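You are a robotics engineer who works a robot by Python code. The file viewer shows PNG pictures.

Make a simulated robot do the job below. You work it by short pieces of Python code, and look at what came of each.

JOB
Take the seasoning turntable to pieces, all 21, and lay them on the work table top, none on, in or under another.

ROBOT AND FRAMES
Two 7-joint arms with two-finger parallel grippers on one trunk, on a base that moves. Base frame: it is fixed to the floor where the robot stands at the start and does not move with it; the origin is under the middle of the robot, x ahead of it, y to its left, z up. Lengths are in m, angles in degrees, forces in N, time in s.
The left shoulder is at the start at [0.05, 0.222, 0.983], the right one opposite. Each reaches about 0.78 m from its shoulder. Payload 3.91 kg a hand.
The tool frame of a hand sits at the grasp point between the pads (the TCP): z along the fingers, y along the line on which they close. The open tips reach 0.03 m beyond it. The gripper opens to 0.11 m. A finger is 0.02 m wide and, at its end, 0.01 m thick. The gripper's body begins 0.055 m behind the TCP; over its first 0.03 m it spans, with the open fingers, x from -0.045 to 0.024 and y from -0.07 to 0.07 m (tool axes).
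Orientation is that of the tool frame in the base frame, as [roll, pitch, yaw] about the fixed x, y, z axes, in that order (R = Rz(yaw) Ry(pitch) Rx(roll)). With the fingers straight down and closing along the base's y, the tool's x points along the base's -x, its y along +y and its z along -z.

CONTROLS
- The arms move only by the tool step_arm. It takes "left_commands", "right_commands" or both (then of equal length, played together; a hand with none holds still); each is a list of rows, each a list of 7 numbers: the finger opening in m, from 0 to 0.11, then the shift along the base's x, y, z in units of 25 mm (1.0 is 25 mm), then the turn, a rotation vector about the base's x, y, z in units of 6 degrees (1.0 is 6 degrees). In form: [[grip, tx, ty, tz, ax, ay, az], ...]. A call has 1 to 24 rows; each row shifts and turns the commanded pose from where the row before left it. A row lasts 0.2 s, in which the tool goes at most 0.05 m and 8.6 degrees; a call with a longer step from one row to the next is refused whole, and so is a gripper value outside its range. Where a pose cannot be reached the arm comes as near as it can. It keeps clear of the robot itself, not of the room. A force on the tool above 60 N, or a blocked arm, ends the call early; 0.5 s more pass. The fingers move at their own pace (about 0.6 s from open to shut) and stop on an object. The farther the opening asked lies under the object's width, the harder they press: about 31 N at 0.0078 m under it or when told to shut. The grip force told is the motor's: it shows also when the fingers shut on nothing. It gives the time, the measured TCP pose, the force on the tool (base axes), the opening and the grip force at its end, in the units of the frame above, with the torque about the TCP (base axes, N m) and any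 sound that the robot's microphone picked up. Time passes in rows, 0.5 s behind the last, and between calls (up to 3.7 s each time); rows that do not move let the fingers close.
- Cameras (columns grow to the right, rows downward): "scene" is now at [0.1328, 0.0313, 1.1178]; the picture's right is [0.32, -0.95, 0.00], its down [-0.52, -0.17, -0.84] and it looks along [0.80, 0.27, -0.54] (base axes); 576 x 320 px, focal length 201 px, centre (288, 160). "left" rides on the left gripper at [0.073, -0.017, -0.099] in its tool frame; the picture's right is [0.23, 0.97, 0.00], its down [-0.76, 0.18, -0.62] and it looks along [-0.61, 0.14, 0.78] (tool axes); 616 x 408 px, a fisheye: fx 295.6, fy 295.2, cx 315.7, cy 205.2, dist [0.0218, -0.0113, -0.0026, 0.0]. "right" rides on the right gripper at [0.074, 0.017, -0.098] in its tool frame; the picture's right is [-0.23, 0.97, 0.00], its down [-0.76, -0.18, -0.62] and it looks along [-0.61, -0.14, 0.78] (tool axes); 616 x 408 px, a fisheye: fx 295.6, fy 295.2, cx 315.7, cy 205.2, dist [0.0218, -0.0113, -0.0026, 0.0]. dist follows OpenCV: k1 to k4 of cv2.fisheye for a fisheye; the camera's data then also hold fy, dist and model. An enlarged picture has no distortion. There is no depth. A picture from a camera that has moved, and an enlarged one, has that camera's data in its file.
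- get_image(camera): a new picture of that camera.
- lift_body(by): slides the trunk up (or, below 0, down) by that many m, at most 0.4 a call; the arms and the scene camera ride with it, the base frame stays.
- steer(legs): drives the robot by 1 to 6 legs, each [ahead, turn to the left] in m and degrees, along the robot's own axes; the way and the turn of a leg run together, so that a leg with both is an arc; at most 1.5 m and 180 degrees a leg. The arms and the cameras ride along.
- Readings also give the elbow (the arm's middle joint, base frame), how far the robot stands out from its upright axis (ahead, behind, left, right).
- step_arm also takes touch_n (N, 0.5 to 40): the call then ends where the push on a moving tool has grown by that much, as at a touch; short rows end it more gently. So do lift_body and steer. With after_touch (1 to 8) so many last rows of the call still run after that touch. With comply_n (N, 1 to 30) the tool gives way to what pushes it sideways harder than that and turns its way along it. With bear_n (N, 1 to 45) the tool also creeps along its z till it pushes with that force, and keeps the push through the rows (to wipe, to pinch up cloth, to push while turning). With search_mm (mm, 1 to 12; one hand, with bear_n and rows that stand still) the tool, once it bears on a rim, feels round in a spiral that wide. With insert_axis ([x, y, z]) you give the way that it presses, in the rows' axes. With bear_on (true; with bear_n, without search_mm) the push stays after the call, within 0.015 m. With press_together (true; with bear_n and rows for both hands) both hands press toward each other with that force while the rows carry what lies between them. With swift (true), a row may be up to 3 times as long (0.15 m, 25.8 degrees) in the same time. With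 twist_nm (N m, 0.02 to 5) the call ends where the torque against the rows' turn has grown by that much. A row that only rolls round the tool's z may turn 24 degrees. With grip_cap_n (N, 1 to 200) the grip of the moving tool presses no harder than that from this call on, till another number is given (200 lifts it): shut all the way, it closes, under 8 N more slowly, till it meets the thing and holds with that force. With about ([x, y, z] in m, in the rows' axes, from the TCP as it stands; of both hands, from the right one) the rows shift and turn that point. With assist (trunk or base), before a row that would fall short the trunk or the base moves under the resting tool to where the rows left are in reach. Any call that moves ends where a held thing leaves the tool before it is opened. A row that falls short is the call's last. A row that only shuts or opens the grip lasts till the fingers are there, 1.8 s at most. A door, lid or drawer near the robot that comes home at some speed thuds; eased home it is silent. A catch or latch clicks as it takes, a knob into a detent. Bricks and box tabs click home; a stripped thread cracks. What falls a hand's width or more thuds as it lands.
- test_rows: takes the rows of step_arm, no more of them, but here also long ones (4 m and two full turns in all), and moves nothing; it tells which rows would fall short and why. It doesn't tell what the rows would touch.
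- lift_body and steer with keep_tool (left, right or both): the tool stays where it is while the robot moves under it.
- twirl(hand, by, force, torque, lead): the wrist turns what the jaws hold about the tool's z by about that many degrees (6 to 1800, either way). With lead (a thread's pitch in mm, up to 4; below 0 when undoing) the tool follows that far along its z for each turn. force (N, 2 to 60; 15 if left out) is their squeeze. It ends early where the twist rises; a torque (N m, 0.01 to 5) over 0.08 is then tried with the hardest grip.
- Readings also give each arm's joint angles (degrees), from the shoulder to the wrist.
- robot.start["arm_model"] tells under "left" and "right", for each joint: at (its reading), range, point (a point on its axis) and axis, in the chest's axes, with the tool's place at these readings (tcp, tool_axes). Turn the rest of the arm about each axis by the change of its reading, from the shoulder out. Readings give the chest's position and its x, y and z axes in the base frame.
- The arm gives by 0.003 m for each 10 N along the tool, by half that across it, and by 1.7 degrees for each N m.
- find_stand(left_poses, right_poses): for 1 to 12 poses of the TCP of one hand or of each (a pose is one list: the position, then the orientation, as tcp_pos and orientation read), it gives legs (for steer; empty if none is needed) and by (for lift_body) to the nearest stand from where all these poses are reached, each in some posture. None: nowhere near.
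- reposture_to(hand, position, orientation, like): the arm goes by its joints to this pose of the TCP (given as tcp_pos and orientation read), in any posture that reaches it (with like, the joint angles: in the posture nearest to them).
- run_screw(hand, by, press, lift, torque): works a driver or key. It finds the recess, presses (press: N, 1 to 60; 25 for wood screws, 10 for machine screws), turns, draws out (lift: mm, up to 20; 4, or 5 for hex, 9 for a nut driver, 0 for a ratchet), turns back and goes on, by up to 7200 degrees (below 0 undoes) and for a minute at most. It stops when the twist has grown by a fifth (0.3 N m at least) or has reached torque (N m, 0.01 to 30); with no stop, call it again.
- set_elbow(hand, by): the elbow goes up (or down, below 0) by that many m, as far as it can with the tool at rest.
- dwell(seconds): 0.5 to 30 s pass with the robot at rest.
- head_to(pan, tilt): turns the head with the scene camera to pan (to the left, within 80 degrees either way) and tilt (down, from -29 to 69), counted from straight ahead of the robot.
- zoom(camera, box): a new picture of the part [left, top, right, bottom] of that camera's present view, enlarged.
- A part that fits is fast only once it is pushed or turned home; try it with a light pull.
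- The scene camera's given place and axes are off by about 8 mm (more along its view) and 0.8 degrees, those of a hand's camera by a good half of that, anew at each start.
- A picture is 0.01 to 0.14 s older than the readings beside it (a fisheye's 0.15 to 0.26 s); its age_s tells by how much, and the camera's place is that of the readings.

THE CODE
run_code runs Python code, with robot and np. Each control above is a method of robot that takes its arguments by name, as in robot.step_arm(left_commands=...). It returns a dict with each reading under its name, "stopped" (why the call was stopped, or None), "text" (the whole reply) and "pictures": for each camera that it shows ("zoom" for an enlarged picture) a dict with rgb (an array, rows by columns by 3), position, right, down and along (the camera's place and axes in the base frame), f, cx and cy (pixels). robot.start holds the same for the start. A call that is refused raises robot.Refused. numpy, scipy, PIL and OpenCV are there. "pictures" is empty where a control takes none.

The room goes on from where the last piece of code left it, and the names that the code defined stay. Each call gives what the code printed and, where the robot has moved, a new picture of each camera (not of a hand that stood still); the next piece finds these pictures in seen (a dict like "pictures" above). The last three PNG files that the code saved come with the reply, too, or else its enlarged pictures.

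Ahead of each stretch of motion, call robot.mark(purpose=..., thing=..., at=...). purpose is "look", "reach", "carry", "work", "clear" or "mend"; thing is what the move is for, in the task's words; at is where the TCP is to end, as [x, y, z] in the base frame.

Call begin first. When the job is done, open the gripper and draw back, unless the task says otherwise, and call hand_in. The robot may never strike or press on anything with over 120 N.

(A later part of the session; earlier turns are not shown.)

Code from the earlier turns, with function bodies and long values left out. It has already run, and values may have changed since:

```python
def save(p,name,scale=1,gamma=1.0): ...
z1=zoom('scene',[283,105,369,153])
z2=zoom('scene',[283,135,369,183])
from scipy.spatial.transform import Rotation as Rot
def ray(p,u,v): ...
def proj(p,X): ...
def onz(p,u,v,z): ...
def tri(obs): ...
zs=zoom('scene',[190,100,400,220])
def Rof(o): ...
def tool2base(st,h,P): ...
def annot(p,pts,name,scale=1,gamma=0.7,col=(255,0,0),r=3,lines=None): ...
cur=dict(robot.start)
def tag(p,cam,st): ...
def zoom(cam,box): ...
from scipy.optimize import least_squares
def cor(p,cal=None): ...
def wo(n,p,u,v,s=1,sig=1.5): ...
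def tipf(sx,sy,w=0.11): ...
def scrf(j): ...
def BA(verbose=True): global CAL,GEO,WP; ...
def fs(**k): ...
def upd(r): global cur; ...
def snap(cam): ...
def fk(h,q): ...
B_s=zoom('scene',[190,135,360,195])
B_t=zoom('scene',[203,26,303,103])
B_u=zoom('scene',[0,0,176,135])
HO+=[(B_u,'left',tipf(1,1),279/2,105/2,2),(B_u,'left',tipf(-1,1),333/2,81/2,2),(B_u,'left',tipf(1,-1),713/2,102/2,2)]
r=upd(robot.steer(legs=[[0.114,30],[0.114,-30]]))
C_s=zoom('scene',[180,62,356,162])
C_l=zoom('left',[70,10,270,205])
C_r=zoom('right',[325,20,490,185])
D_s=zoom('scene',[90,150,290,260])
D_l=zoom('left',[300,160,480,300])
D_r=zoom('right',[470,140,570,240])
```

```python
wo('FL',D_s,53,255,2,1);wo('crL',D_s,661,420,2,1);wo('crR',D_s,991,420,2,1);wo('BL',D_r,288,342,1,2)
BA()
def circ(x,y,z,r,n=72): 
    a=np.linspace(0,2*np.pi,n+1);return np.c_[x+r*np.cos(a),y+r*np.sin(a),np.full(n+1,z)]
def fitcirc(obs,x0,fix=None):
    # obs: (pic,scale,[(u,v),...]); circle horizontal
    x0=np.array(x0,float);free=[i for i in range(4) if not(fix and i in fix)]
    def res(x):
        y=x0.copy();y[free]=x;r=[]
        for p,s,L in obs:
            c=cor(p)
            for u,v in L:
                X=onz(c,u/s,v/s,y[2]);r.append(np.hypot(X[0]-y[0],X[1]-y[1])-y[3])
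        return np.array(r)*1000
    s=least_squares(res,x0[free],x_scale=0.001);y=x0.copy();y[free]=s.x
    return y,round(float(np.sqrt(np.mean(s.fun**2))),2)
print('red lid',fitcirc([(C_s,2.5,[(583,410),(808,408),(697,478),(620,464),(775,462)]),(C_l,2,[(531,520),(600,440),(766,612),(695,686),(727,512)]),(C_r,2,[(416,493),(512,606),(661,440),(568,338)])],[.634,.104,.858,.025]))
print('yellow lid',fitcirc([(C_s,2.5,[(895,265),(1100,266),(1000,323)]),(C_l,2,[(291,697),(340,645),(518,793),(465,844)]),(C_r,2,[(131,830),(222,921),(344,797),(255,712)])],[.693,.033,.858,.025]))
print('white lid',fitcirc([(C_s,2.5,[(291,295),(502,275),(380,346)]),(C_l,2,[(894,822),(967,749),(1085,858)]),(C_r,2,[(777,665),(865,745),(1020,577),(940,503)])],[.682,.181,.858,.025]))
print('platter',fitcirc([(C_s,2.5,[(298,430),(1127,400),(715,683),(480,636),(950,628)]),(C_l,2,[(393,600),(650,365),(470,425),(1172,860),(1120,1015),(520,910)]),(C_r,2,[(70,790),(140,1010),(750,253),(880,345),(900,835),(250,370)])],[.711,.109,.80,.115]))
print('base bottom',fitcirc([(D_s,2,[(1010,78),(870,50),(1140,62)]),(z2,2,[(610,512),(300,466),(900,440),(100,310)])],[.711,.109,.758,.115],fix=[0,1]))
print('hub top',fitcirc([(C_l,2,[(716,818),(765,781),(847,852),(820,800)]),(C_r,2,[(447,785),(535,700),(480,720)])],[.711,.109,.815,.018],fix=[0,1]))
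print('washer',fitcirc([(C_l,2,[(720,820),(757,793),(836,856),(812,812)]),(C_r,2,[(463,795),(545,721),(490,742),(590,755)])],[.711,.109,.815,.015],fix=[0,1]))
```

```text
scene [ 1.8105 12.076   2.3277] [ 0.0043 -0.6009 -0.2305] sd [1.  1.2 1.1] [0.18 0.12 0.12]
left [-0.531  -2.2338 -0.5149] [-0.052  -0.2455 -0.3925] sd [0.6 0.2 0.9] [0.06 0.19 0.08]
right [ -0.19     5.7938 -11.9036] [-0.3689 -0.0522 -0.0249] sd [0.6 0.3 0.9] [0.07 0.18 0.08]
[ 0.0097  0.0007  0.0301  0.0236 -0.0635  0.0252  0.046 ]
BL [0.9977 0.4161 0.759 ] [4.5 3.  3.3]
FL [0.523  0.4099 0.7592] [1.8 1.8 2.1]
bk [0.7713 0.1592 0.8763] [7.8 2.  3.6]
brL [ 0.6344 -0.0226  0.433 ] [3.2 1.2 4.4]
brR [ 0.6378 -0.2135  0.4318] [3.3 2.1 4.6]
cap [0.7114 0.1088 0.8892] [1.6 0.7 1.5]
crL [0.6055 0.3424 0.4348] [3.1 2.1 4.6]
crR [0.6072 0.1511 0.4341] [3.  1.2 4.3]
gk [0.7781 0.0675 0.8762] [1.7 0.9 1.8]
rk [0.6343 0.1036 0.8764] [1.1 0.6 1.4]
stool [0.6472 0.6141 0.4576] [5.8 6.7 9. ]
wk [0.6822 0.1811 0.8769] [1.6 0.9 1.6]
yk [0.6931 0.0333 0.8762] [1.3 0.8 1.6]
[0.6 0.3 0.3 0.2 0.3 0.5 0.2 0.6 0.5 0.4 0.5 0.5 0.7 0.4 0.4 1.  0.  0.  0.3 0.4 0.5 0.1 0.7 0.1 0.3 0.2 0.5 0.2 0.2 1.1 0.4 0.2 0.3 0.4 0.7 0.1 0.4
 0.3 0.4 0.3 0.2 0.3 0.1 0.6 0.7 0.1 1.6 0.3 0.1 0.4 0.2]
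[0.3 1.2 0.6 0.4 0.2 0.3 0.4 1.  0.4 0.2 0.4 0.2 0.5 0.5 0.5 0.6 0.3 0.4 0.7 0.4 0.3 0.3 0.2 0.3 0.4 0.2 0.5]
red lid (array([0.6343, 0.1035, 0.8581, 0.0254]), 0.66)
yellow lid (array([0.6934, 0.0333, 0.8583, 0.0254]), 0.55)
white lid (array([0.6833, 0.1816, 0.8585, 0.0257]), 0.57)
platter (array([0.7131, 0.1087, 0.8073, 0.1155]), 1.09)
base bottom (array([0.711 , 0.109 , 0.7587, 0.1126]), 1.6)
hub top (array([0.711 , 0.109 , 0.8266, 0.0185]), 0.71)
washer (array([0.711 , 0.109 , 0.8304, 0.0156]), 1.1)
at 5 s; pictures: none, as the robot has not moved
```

```python
CX,CY=0.7120,0.1088;TZ=0.759
JAR={'red':(0.6343,0.1036),'yellow':(0.6933,0.0333),'white':(0.6829,0.1814),'green':(0.7781,0.0675),'blue':(0.7717,0.1591)}
L=[]
for k,(x,y) in JAR.items(): L+=[circ(x,y,0.8582,0.0252),circ(x,y,0.874,0.007),circ(x,y,0.8582,0.007),circ(x,y,0.813,0.029)]
L+=[circ(CX,CY,0.805,0.1155),circ(CX,CY,0.8892,0.011),circ(CX,CY,0.882,0.017),circ(CX,CY,0.864,0.017),circ(CX,CY,0.8266,0.0185),circ(CX,CY,TZ,0.113),circ(CX,CY,TZ+0.014,0.113)]
annot(cor(C_s),None,'a.png',2.5,0.65,lines=L)
E_l=zoom('left',[110,90,190,170]); save(E_l,'b.png',1.5,0.55)
E_r=zoom('right',[385,80,450,145]); save(E_r,'c.png',1.5,0.55)
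```

```text
at 5 s; pictures: a.png, b.png, c.png
```

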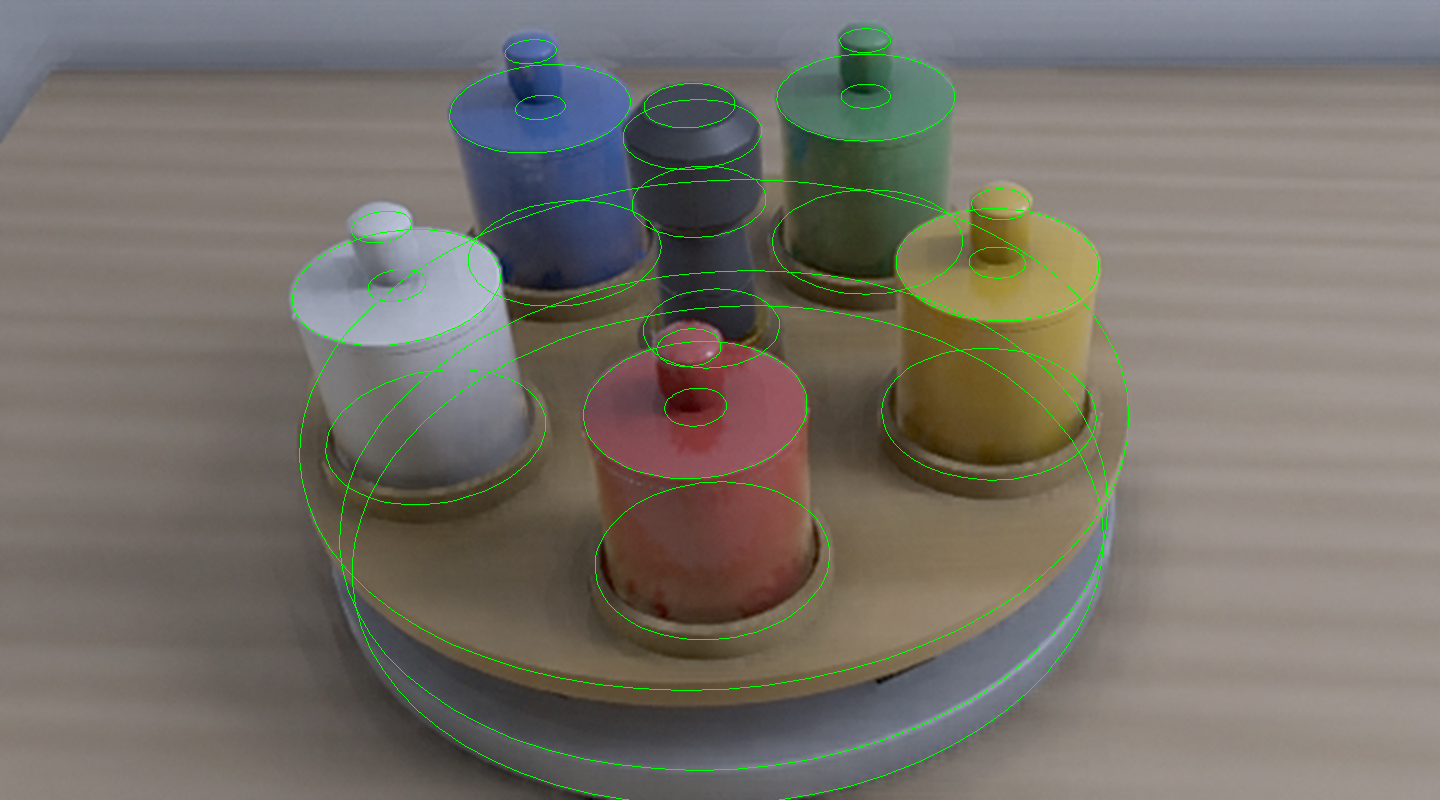

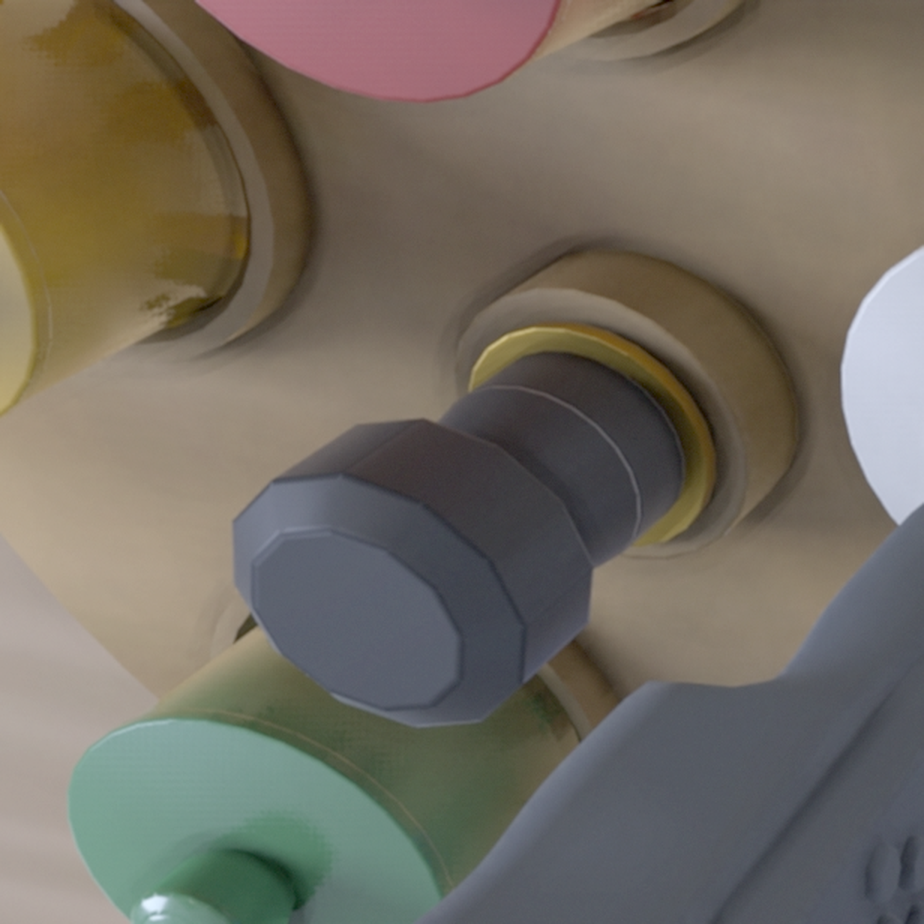

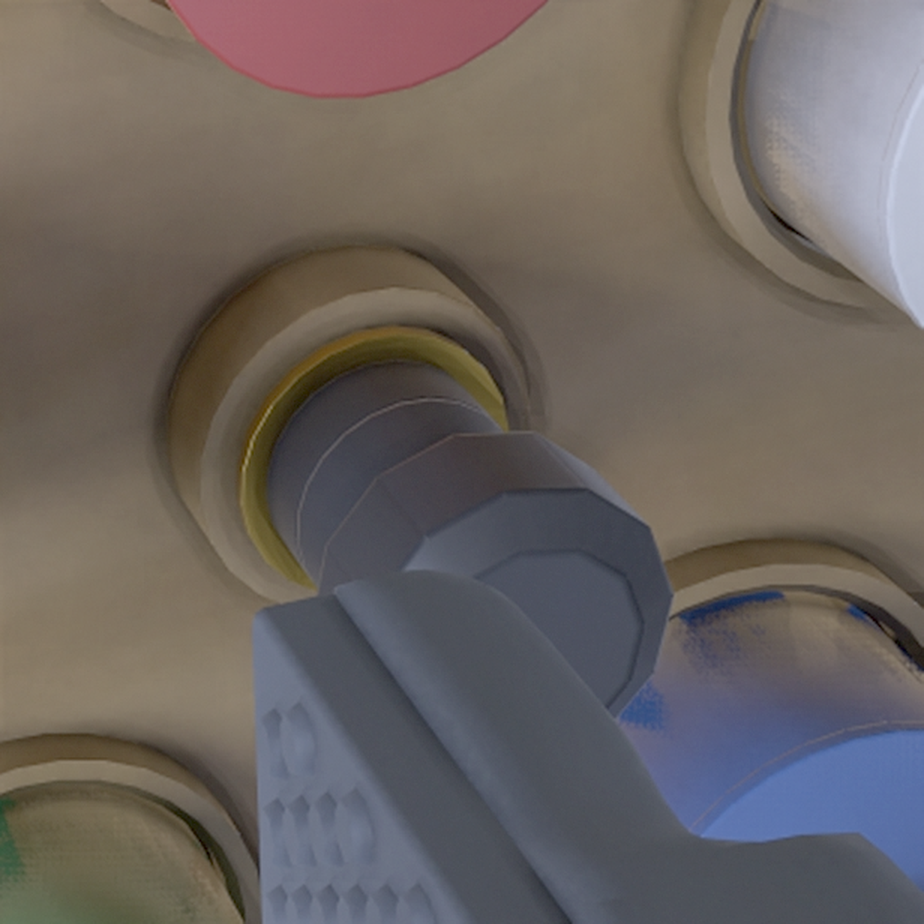

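```python
from scipy.spatial.transform import Slerp
def Rt(yaw=0,tilt=0):  # fingers down; tilt>0: tips point ahead; yaw about z
    return Rof([180,tilt,180+yaw])
def tcp_of(tip,R): return np.array(tip,float)-0.03*R[:,2]
def pose(h): return np.array(cur[h+'_tcp_pos']),Rof(cur[h+'_orientation'])
def tip(h):
    p,R=pose(h);return p+0.03*R[:,2]
def rounded(W,rad):
    W=[np.array(w,float) for w in W];out=[W[0]]
    for i in range(1,len(W)-1):
        a,b,c=W[i-1],W[i],W[i+1];r=rad[i-1] if hasattr(rad,'__len__') else rad
        l1,l2=np.linalg.norm(b-a),np.linalg.norm(c-b)
        if l1<1e-6 or l2<1e-6: out.append(b);continue
        r1=min(r,l1*(1 if i==1 else .5));r2=min(r*1.5,l2*(1 if i==len(W)-2 else .5));r1=min(r1,r)
        p0=b+(a-b)/l1*r1;p2=b+(c-b)/l2*min(r2,r)
        for t in np.linspace(0,1,15): out.append((1-t)**2*p0+2*t*(1-t)*b+t*t*p2)
    out.append(W[-1]);return np.array(out)
def sstep(x): x=np.clip(x,0,1);return x*x*(3-2*x)
def plan(p0,R0,W,R1=None,g0=None,g1=None,rad=0.03,vmax=0.046,v0=0.012,v1=0.006,acc=0.012,rspan=(0.1,0.85),gspan=(0.1,0.6)):
    C=rounded([p0]+list(W),rad);s=np.r_[0,np.cumsum(np.linalg.norm(np.diff(C,axis=0),axis=1))];L=s[-1]
    if R1 is None: R1=R0
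    rv=Rot.from_matrix(R1@R0.T).as_rotvec();ang=np.degrees(np.linalg.norm(rv))
    ss=np.linspace(0,L,600)
    v=np.minimum(vmax,np.minimum(np.sqrt(v0**2+2*acc*ss),np.sqrt(v1**2+2*acc*(L-ss))))
    fr=sstep((ss/L-rspan[0])/(rspan[1]-rspan[0]));dfr=np.gradient(fr,ss)*ang
    v=np.minimum(v,7.6/np.maximum(dfr,1e-6))
    T=np.r_[0,np.cumsum(np.diff(ss)/((v[1:]+v[:-1])/2))];n=int(np.ceil(T[-1]))
    sk=np.interp(np.linspace(0,T[-1],n+1),T,ss)
    P=np.c_[[np.interp(sk,s,C[:,i]) for i in range(3)]].T;F=np.interp(sk,ss,fr)
    rows=[]
    for i in range(n):
        g=g1 if (g0 is None or sk[i+1]/L>=gspan[0]) else g0
        rows.append([float(g)]+list((P[i+1]-P[i])/0.025)+list(np.degrees(rv)*(F[i+1]-F[i])/6))
    return rows
def still(g,n=1): return [[float(g),0,0,0,0,0,0] for _ in range(n)]
def show(r,h):
    print(h,'t',r['t'],'stop:',r['stopped'],'tip',tip(h).round(4),'ori',r[h+'_orientation'],'F',r[h+'_contact_force'],'T',r[h+'_ft_torque'],'w',r[h+'_gripper_width'],'gf',r[h+'_grasp_force'])
    known=('t:','left_','right_','trunk','robot x','stands','chest','head','at ')
    for l in r['text'].split('\n'):
        if not l.startswith(known) or 'mean' in l: print('   >',l)
def run(h,rows,**k):
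    rows=[[float(x) for x in r] for r in rows]
    for i in range(0,len(rows),24):
        r=upd(robot.step_arm(**{h+'_commands':rows[i:i+24]},**k));show(r,h)
        if r['stopped']: break
    return r
def test(h,rows):
    r=robot.test_rows(**{h+'_commands':[[float(x) for x in r] for r in rows]});return r['text']
def longrows(h,poses,g=0.05):
    p,R=pose(h);rows=[]
    for t,R1 in poses:
        q=tcp_of(t,R1);rows.append([g]+list((q-p)/.025)+list(Rot.from_matrix(R1@R.T).as_rotvec(degrees=True)/6));p,R=q,R1
    return rows
V=Rt()
print(test('left',longrows('left',[((*JAR['white'],.90),V),((*JAR['white'],.828),V),((.70,.355,.90),V),((.70,.355,.775),V),((*JAR['blue'],.90),V),((*JAR['blue'],.828),V),((.78,.355,.9),V),((.78,.355,.765),V),((CX,CY,.95),V),((CX,CY,.83),V),((.6,.3,.85),V),((.6,.3,.76),V)])))
print(test('right',longrows('right',[((*JAR['red'],.90),V),((*JAR['red'],.828),V),((.62,-.14,.775),V),((*JAR['yellow'],.90),V),((.70,-.14,.775),V),((*JAR['green'],.90),V),((*JAR['green'],.828),V),((.78,-.14,.775),V),((CX,CY,.90),V),((CX,CY,.81),V),((.655,-.51,.85),V),((.655,-.51,.77),V),((.77,-.3,.77),V)])))
```

```text
every row is in reach
right hand would fall short: row 11, 12, 13 (row 11: joint 7 at its end (1 is at the shoulder); short by 0.086 m and 0.0 degrees; another posture of the arm reaches the last pose; with assist the robot looks for a place from which the rows are in reach)
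at 5 s; pictures: scene
```

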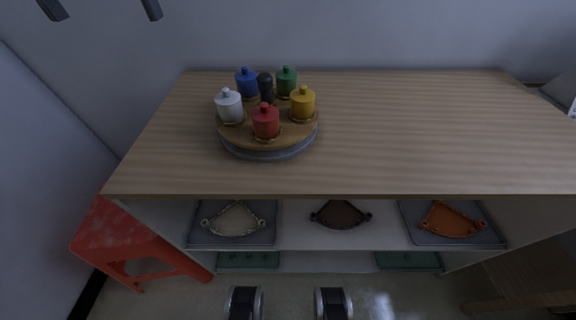

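```python
def mark(purpose,thing,t,R=None):
    at=tcp_of(t,V if R is None else R); robot.mark(purpose=purpose,thing=thing,at=[round(float(x),4) for x in at])
def path(h,tips,R1=None,**k):
    p,R=pose(h);R1=R if R1 is None else R1
    return plan(p,R,[tcp_of(t,R1) for t in tips],R1,**k)
x,y=JAR['white']
mark('reach','white lid',(x,y,0.861))
rows=path('left',[(x,y,0.915),(x,y,0.861)],V,g1=0.034,rad=0.04)
print(len(rows)); r=run('left',rows)
F_l=zoom('left',[240,110,400,260]); annot(cor(F_l),None,'a.png',1.5,lines=[circ(x,y,0.8582,0.0252),circ(x,y,0.874,0.007)])
F_s=zoom('scene',[180,62,290,130]); annot(cor(F_s),tool2base(cur,'left',[[sx*.0097,sy*.0177,.03] for sx in(1,-1) for sy in(1,-1)]),'b.png',2)
```

```text
7
left t 6.6 stop: None tip [0.6823 0.1828 0.8615] ori [179.9, 0.0, -179.8] F [0.5, -0.4, 0.4] T [0.0, 0.03, 0.03] w 0.0339 gf 0.0
   > left joints allow a turn about the tool's z of: [50.0, -310.0]
at 7 s; pictures: scene, left, a.png, b.png
```

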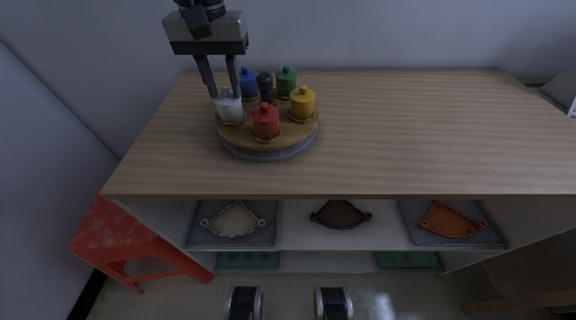

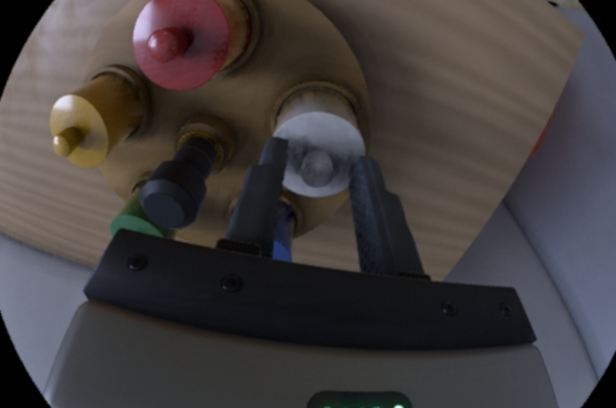

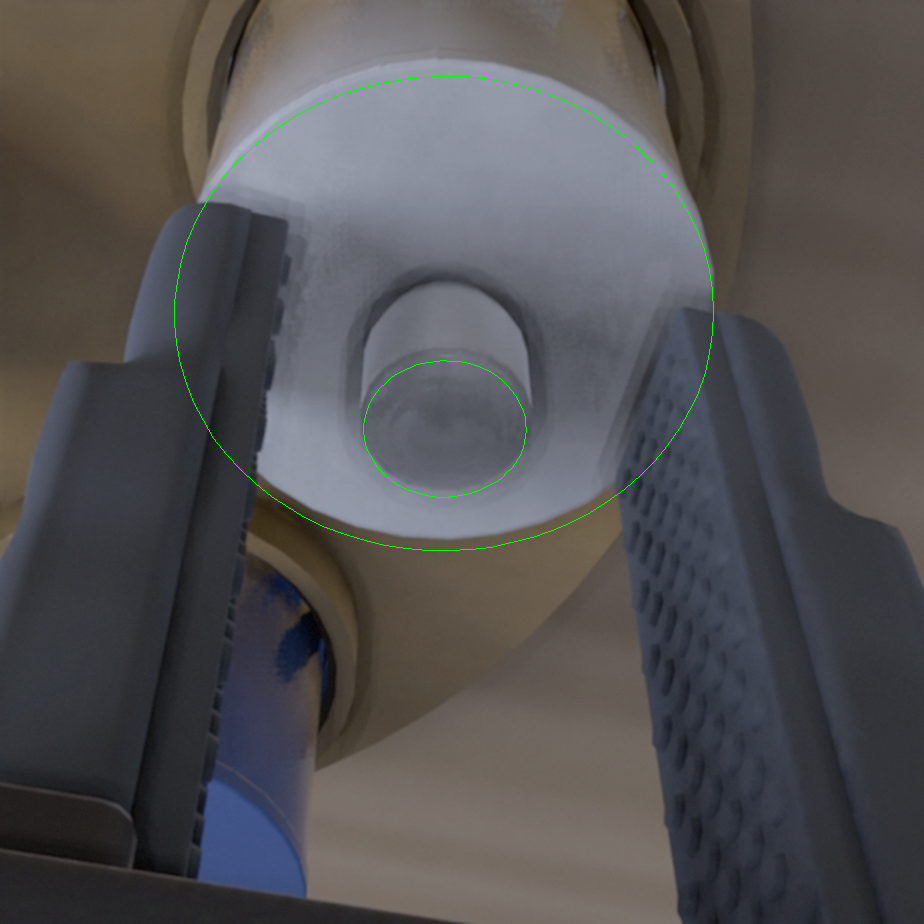

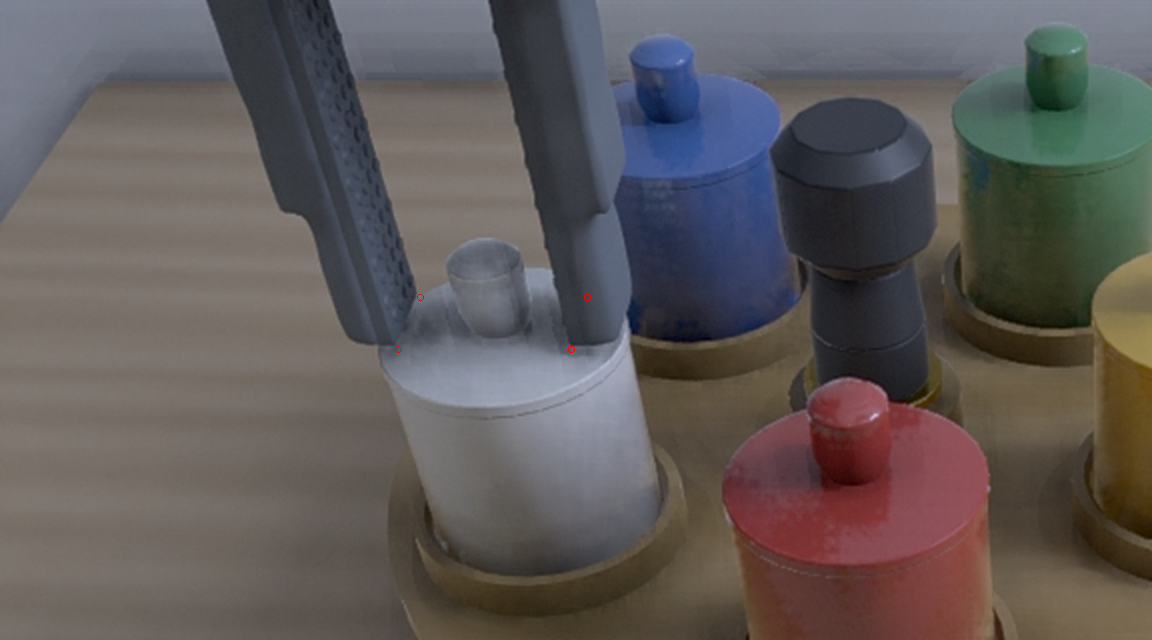

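```python
mark('carry','white lid',(x,y,0.895))
rows=[[0.008,0,-0.05,0,0,0,0]]+still(0.008,2)+[[0.008,0,0,d/25,0,0,0] for d in (3,7,12,12)]
r=run('left',rows)
F_s=zoom('scene',[170,50,290,130]); save(F_s,'a.png',2,0.7)
F_l=zoom('left',[240,60,400,230]); save(F_l,'b.png',1.2,0.7)
```

```text
left t 8.4 stop: None tip [0.6817 0.1788 0.8943] ori [-180.0, 0.0, -179.8] F [0.3, -0.8, -0.4] T [-0.02, -0.01, 0.01] w 0.0138 gf 19.6
   > left joints allow a turn about the tool's z of: [50.0, -310.0]
at 8 s; pictures: scene, left, a.png, b.png
```

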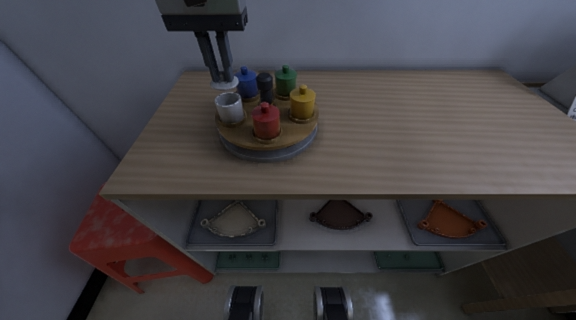

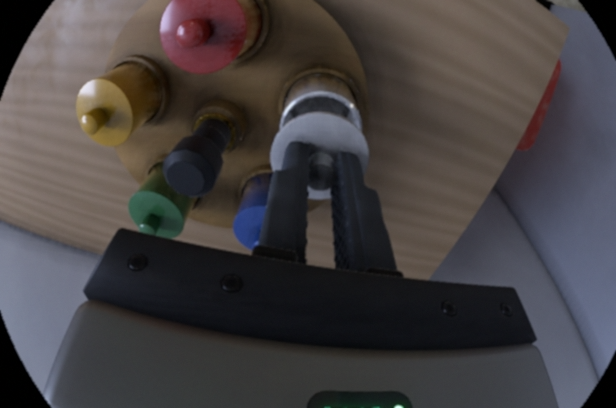

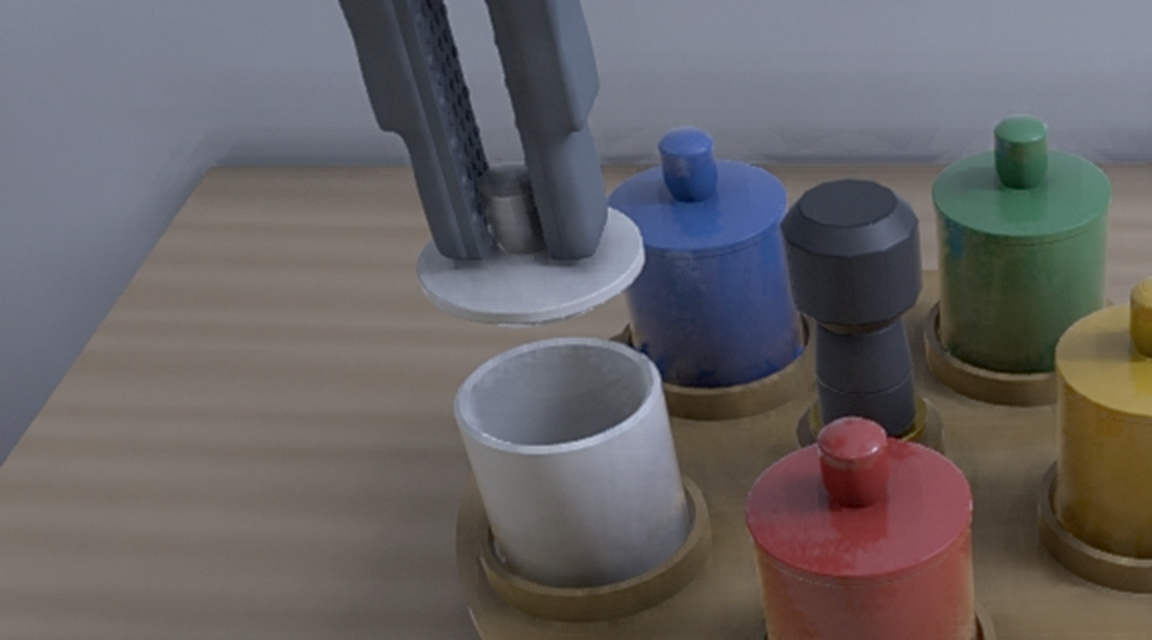

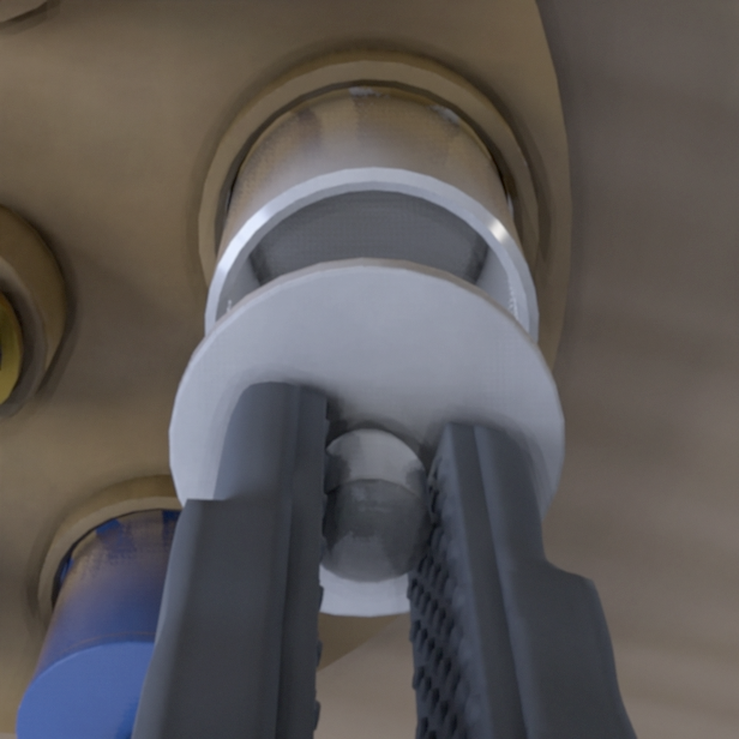

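```python
PL={'white lid':(0.70,0.280),'white jar':(0.70,0.355),'blue lid':(0.78,0.280),'blue jar':(0.78,0.355),
    'red lid':(0.62,-0.062),'red jar':(0.62,-0.137),'yellow lid':(0.70,-0.062),'yellow jar':(0.70,-0.137),'green lid':(0.78,-0.062),'green jar':(0.78,-0.137)}
px,py=PL['white lid']
mark('carry','white lid',(px,py,0.768))
r=run('left',path('left',[(px,py,0.894),(px,py,0.775)],V,g1=0.008,rad=0.05))
r=run('left',[[0.008,0,0,-0.002/0.025,0,0,0]]*7,touch_n=3)
F_s=zoom('scene',[130,90,250,170]); save(F_s,'a.png',2,0.7)
```

```text
left t 10.2 stop: None tip [0.7012 0.2814 0.7758] ori [-179.9, -0.1, 179.6] F [-0.2, -0.5, -0.4] T [-0.01, 0.02, -0.02] w 0.0138 gf 19.5
   > left joints allow a turn about the tool's z of: [30.0, -310.0]
left t 11.7 stop: stopped in row 5 (left hand): the force on the tool changed by as much as was asked; the commanded pose now lies on the row's line, as far along as the tool got tip [0.7017 0.2812 0.7701] ori [-179.9, -0.2, 179.7] F [-0.2, 0.0, 1.6] T [0.01, -0.01, -0.01] w 0.0138 gf 19.4
   > left joints allow a turn about the tool's z of: [40.0, -310.0]
   > stopped in row 5 (left hand): the force on the tool changed by as much as was asked; the commanded pose now lies on the row's line, as far along as the tool got
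at 12 s; pictures: scene, left, a.png
```

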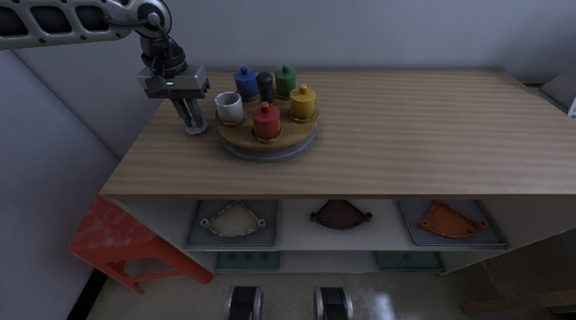

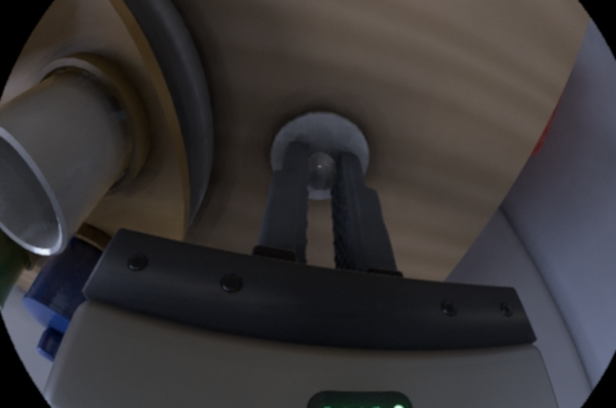

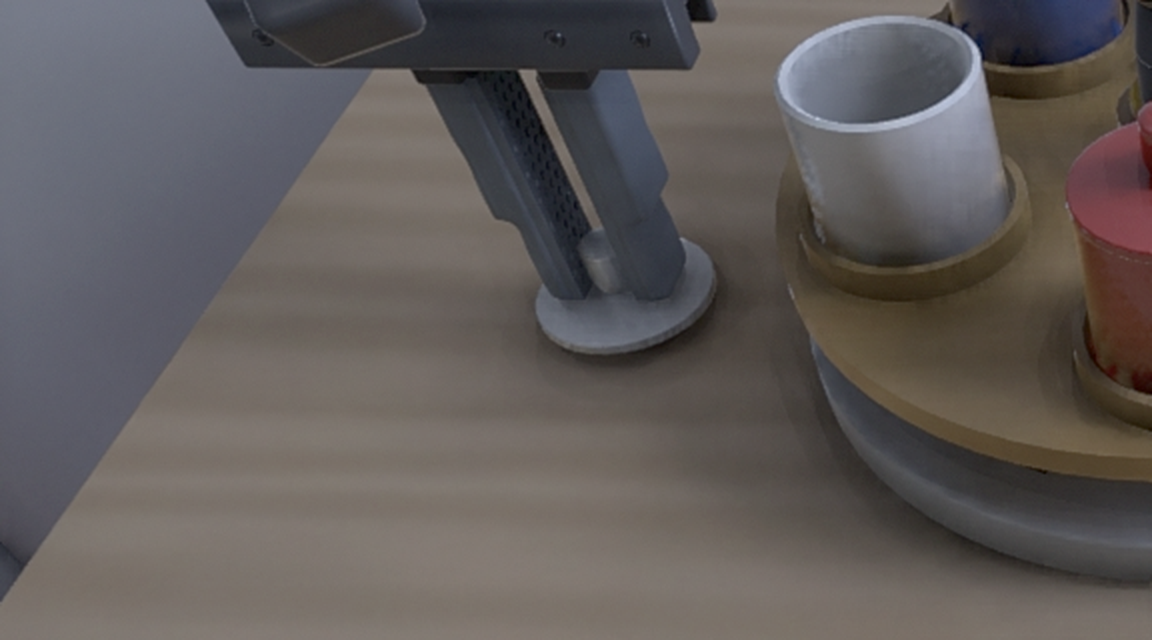

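```python
from scipy import ndimage as ndi
def look(X,half=0.05,cam='scene'):
    p=cor(snap(cam));X=np.array(X,float);uv=proj(p,X)[0];d=np.linalg.norm(X-p['position'])
    r=p['f']*half/d*1.15
    Wd,Hh=(576,320) if cam=='scene' else (616,408)
    b=[max(0,uv[0]-r),max(0,uv[1]-r),min(Wd,uv[0]+r),min(Hh,uv[1]+r)]
    return zoom(cam,b)
def grad(p,sig=1.2):
    a=(p['rgb']/255.)**0.6
    return [ndi.gaussian_filter(a,(sig,sig,0),order=o) for o in((0,1,0),(1,0,0))]
def cscore(c,G,C):
    q=proj(c,C);t=np.diff(q,axis=0);m=(q[1:]+q[:-1])/2-0.5;n=np.c_[t[:,1],-t[:,0]];n/=np.linalg.norm(n,axis=1)[:,None]
    s=0
    for ch in range(3):
        gx=ndi.map_coordinates(G[0][...,ch],[m[:,1],m[:,0]],order=1);gy=ndi.map_coordinates(G[1][...,ch],[m[:,1],m[:,0]],order=1)
        s=s+(gx*n[:,0]+gy*n[:,1])**2
    return np.mean(np.minimum(np.sqrt(s),0.03))
def findc(p,x,y,z,r,rng=0.008):
    c=cor(p);G=grad(p);best=(-1,x,y)
    for step,rg in((0.001,rng),(0.00025,0.001)):
        bx,by=best[1:]
        for dx in np.arange(-rg,rg+1e-9,step):
            for dy in np.arange(-rg,rg+1e-9,step):
                s=cscore(c,G,circ(bx+dx,by+dy,z,r,48))
                if s>best[0]: best=(s,bx+dx,by+dy)
    return np.array(best[1:]),best[0]
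def findjar(k,lid):
    z=0.8582 if lid else 0.8555
    p=look((*JAR[k],z));q,s=findc(p,*JAR[k],z,0.0252)
    print('find',k,q,'shift mm',((q-JAR[k])*1000).round(1),'score',round(s,4));return q,p
q,p=findjar('white',False);annot(cor(p),None,'a.png',1.5,lines=[circ(*q,0.8555,0.0252)])
for k in('red','yellow','green','blue'): findjar(k,True)
```

```text
find white [0.6816 0.1812] shift mm [-1.2 -0.3] score 0.0296
find red [0.6343 0.1023] shift mm [ 0.  -1.3] score 0.0246
find yellow [0.6938 0.0328] shift mm [ 0.5 -0.5] score 0.0279
find green [0.7789 0.0685] shift mm [0.8 1. ] score 0.0229
find blue [0.7715 0.1601] shift mm [-0.2  1. ] score 0.0262
at 12 s; pictures: a.png
```

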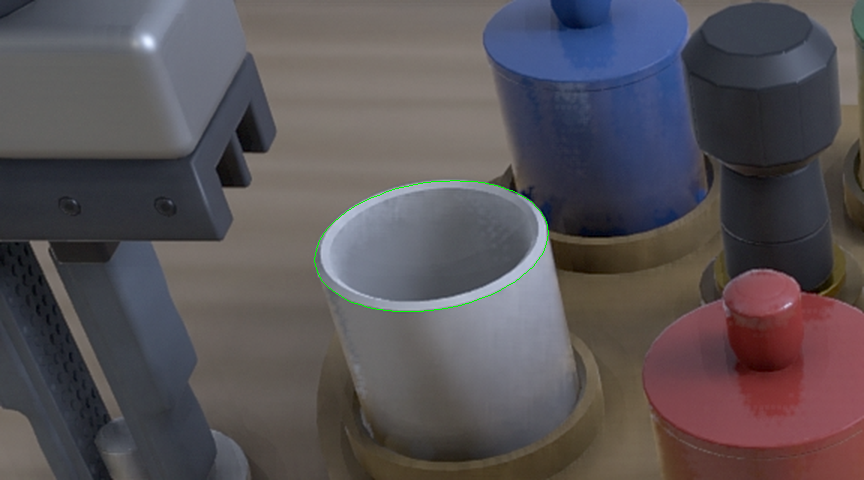

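```python
PL.update({'red lid':(0.62,-0.072),'red jar':(0.62,-0.147),'yellow lid':(0.70,-0.072),'yellow jar':(0.70,-0.147),'green lid':(0.78,-0.072),'green jar':(0.78,-0.147)})
def release(h,thing,g):
    mark('clear',thing,tip(h),pose(h)[1]);return run(h,still(g,1))
def reach(h,thing,t,R,g0,g1,gc,zc=0.895,rad=0.035,gs=0.25,via=None):
    t0=tip(h);mark('reach',thing,t,R)
    W=([(t0[0],t0[1],zc)] if t0[2]<zc-0.005 else [])+(via or [])+[(t[0],t[1],zc),t]
    rows=path(h,W,R,g0=g0,g1=g1,gspan=(gs,1),rad=rad,rspan=(0.15,0.8))
    if gc is not None: rows+=still(g1,1)+still(gc,2)
    return run(h,rows)
release('left','white lid',0.034)
reach('left','white jar',(*q,0.828),V,0.034,0.067,0.044,zc=0.89,rad=0.03)
save(look(tip('left'),0.08),'a.png',1.5,0.7)
```

```text
left t 12.2 stop: None tip [0.7003 0.2812 0.7715] ori [179.9, -0.1, 179.6] F [-0.1, -0.2, -0.9] T [0.01, -0.03, 0.02] w 0.0335 gf 0.0
   > left_mean force: [-0.2, 0.25, 0.23]
   > right_mean force: [-0.37, 0.07, 0.27]
   > left joints allow a turn about the tool's z of: [40.0, -310.0]
left t 15.4 stop: None tip [0.6813 0.1819 0.8276] ori [-179.8, 0.1, -179.8] F [0.0, -0.5, -0.3] T [0.01, -0.02, 0.01] w 0.0493 gf 18.1
   > left_mean force: [-0.09, -0.24, 0.17]
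   > right_mean force: [0.28, -0.13, -0.02]
   > left joints allow a turn about the tool's z of: [50.0, -310.0]
at 15 s; pictures: scene, left, a.png
```

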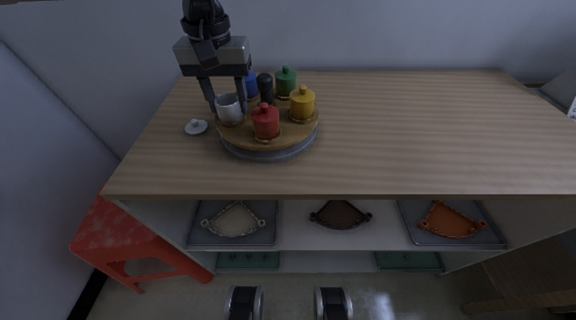

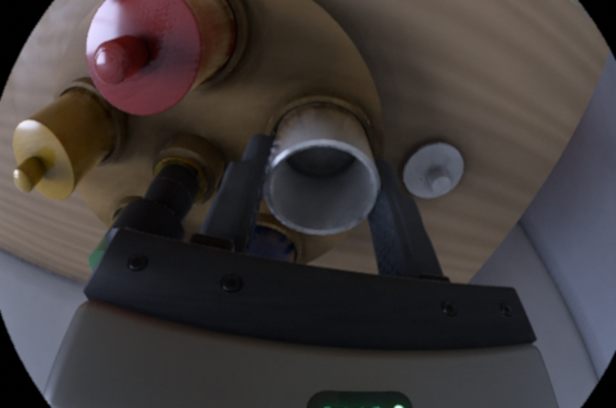

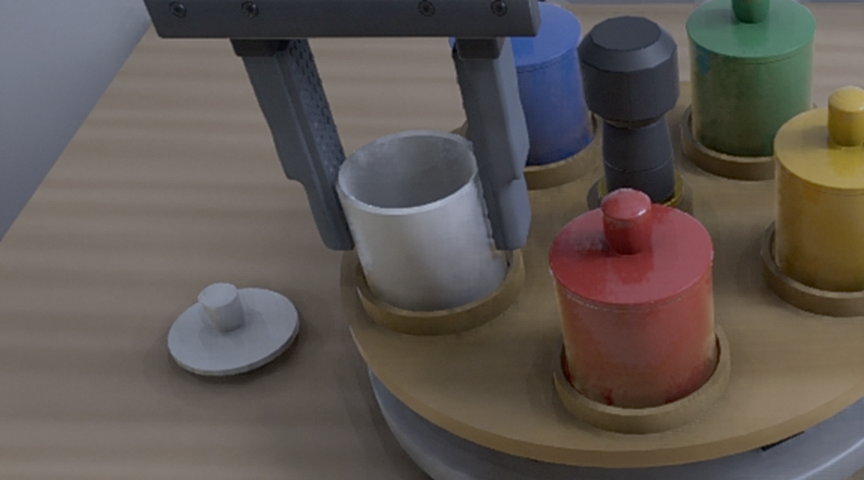

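```python
def carry(h,thing,t,R,g,lift=0.04,touch=0.005,rad=0.03,zc=None,via=None,tn=3,v0=0.006,**k):
    t0=tip(h);mark('carry',thing,t,R);zc=zc or t0[2]+lift
    W=[(t0[0],t0[1],zc)]+(via or [])+[(t[0],t[1],zc),(t[0],t[1],t[2]+touch)]
    r=run(h,path(h,W,R,g1=g,rad=rad,v0=v0,v1=0.005 if touch else 0.002,rspan=(0.15,0.8),**k))
    if touch and not r['stopped']:
        r=run(h,[[g,0,0,-0.002/0.025,0,0,0]]*int((touch+0.006)/0.002+.5),touch_n=tn)
    return r
r=carry('left','white jar',(*PL['white jar'],0.779),V,0.044,lift=0.045)
q,p=findjar('blue',True)
save(look(tip('left'),0.08),'a.png',1.5,0.7)
```

```text
left t 17.9 stop: None tip [0.7002 0.3548 0.7835] ori [179.9, 0.1, -179.9] F [0.6, 0.5, -0.7] T [0.0, 0.01, 0.0] w 0.0493 gf 18.9
   > left joints allow a turn about the tool's z of: [20.0, -320.0]
left t 19.3 stop: stopped in row 4 (left hand): the force on the tool changed by as much as was asked; the commanded pose now lies on the row's line, as far along as the tool got tip [0.6988 0.3541 0.7802] ori [179.9, 0.1, -179.9] F [0.0, -0.6, -0.4] T [-0.02, 0.01, -0.03] w 0.0493 gf 18.3
   > left joints allow a turn about the tool's z of: [20.0, -320.0]
   > stopped in row 4 (left hand): the force on the tool changed by as much as was asked; the commanded pose now lies on the row's line, as far along as the tool got
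find blue [0.7715 0.1608] shift mm [-0.2  1.8] score 0.026
at 19 s; pictures: scene, left, a.png
```

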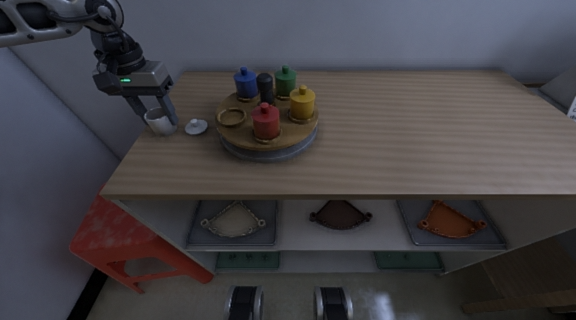

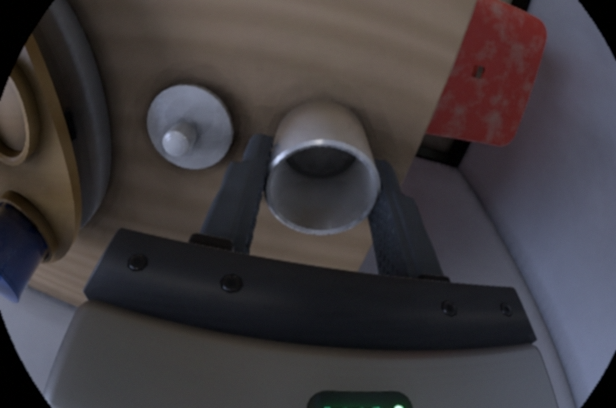

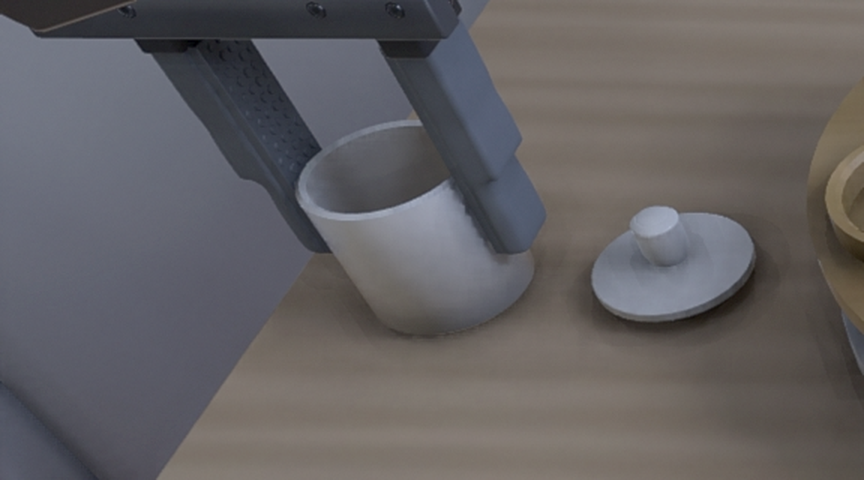

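```python
release('left','white jar',0.067)
r=reach('left','blue lid',(*q,0.861),V,0.067,0.034,0.008,zc=0.905,rad=0.04,gs=0.3)
assert not r['stopped'] and 0.011<r['left_gripper_width']<0.017
r=carry('left','blue lid',(*PL['blue lid'],0.770),V,0.008,lift=0.035)
q,p=findjar('blue',False);annot(cor(p),None,'a.png',1.5,lines=[circ(*q,0.8555,0.0252)])
```

```text
left t 19.8 stop: None tip [0.6987 0.3541 0.7801] ori [179.9, 0.1, -179.9] F [-0.3, -0.8, -1.4] T [0.02, 0.02, 0.02] w 0.0673 gf 0.0
   > left_mean force: [0.15, 0.56, -0.04]
   > right_mean force: [0.04, 0.4, 0.13]
   > left joints allow a turn about the tool's z of: [20.0, -320.0]
left t 23.1 stop: None tip [0.7726 0.1619 0.8625] ori [-179.9, -0.2, 179.7] F [0.4, -0.1, 2.9] T [0.0, -0.04, -0.01] w 0.0137 gf 19.0
   > left_mean force: [-0.34, -0.22, 2.09]
   > right_mean force: [0.11, 0.0, 0.21]
   > left joints allow a turn about the tool's z of: [30.0, -320.0]
left t 25.3 stop: None tip [0.7782 0.2788 0.7743] ori [179.7, -0.1, -179.8] F [-1.0, 0.4, 0.3] T [0.02, -0.04, -0.04] w 0.0137 gf 18.9
   > left joints allow a turn about the tool's z of: [20.0, -330.0]
left t 26.5 stop: stopped in row 3 (left hand): the force on the tool changed by as much as was asked; the commanded pose now lies on the row's line, as far along as the tool got tip [0.7807 0.2793 0.7714] ori [179.7, -0.1, -179.8] F [0.6, 0.2, -0.2] T [0.04, 0.02, 0.01] w 0.0137 gf 19.4
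   > left joints allow a turn about the tool's z of: [20.0, -330.0]
   > stopped in row 3 (left hand): the force on the tool changed by as much as was asked; the commanded pose now lies on the row's line, as far along as the tool got
find blue [0.771  0.1608] shift mm [-0.8  1.8] score 0.0296
at 26 s; pictures: scene, left, a.png
```

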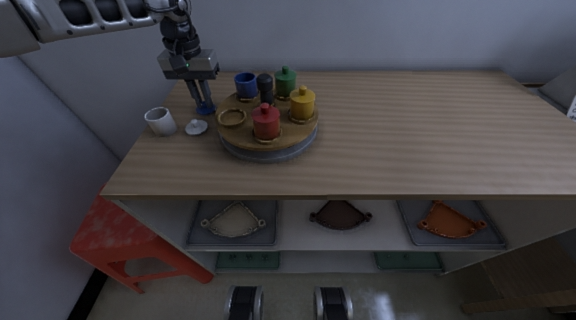

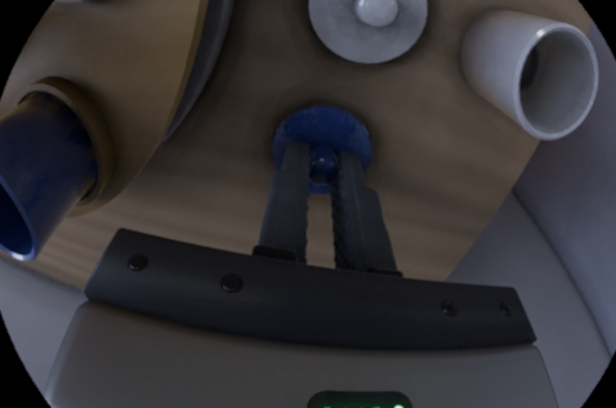

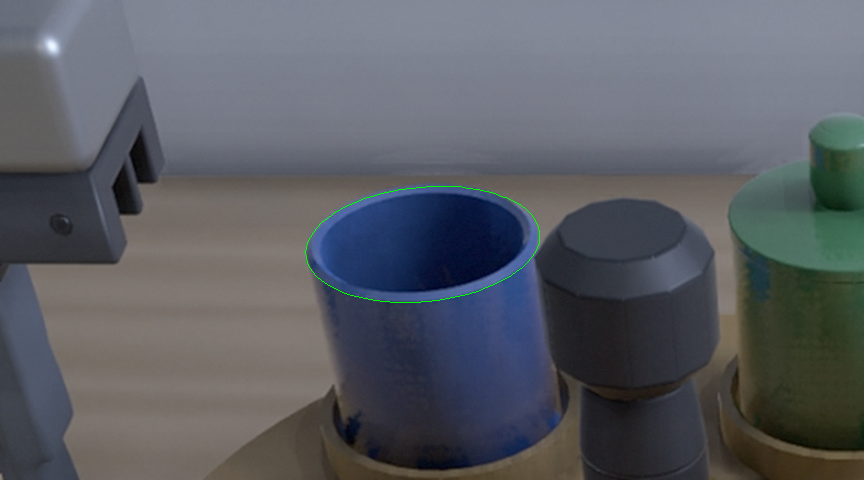

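```python
release('left','blue lid',0.034)
r=reach('left','blue jar',(*q,0.828),V,0.034,0.067,0.044,zc=0.89,rad=0.03)
assert not r['stopped'] and 0.046<r['left_gripper_width']<0.053
r=carry('left','blue jar',(*PL['blue jar'],0.7795),V,0.044,lift=0.045)
q,p=findjar('red',True);annot(cor(p),None,'a.png',1.5,lines=[circ(*q,0.8582,0.0252)])
```

```text
left t 27.0 stop: None tip [0.7806 0.2793 0.7713] ori [179.7, -0.1, -179.8] F [-0.1, 0.5, -0.3] T [0.01, 0.0, 0.0] w 0.0336 gf 0.1
   > left_mean force: [0.14, -0.3, 0.19]
   > right_mean force: [0.09, -0.14, 0.49]
   > left joints allow a turn about the tool's z of: [20.0, -330.0]
left t 30.2 stop: None tip [0.7726 0.1603 0.8296] ori [-179.7, 0.0, 179.9] F [0.7, -0.2, -0.5] T [0.01, 0.03, -0.02] w 0.0494 gf 17.9
   > left_mean force: [0.17, -0.33, 0.14]
   > right_mean force: [-0.13, -0.14, 0.38]
   > left joints allow a turn about the tool's z of: [30.0, -320.0]
left t 32.6 stop: None tip [0.778  0.3579 0.7802] ori [180.0, 0.0, 179.8] F [-0.1, 0.1, 0.3] T [0.0, 0.01, -0.02] w 0.0494 gf 18.8
   > left joints allow a turn about the tool's z of: [10.0, -330.0]
left t 33.8 stop: stopped in row 3 (left hand): the force on the tool changed by as much as was asked; the commanded pose now lies on the row's line, as far along as the tool got tip [0.7779 0.3573 0.7802] ori [-179.9, 0.0, 179.7] F [0.2, 0.1, 0.8] T [0.0, 0.03, 0.01] w 0.0494 gf 19.1
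   > left joints allow a turn about the tool's z of: [10.0, -330.0]
   > stopped in row 3 (left hand): the force on the tool changed by as much as was asked; the commanded pose now lies on the row's line, as far along as the tool got
find red [0.6338 0.1026] shift mm [-0.5 -1. ] score 0.025
at 34 s; pictures: scene, left, a.png
```

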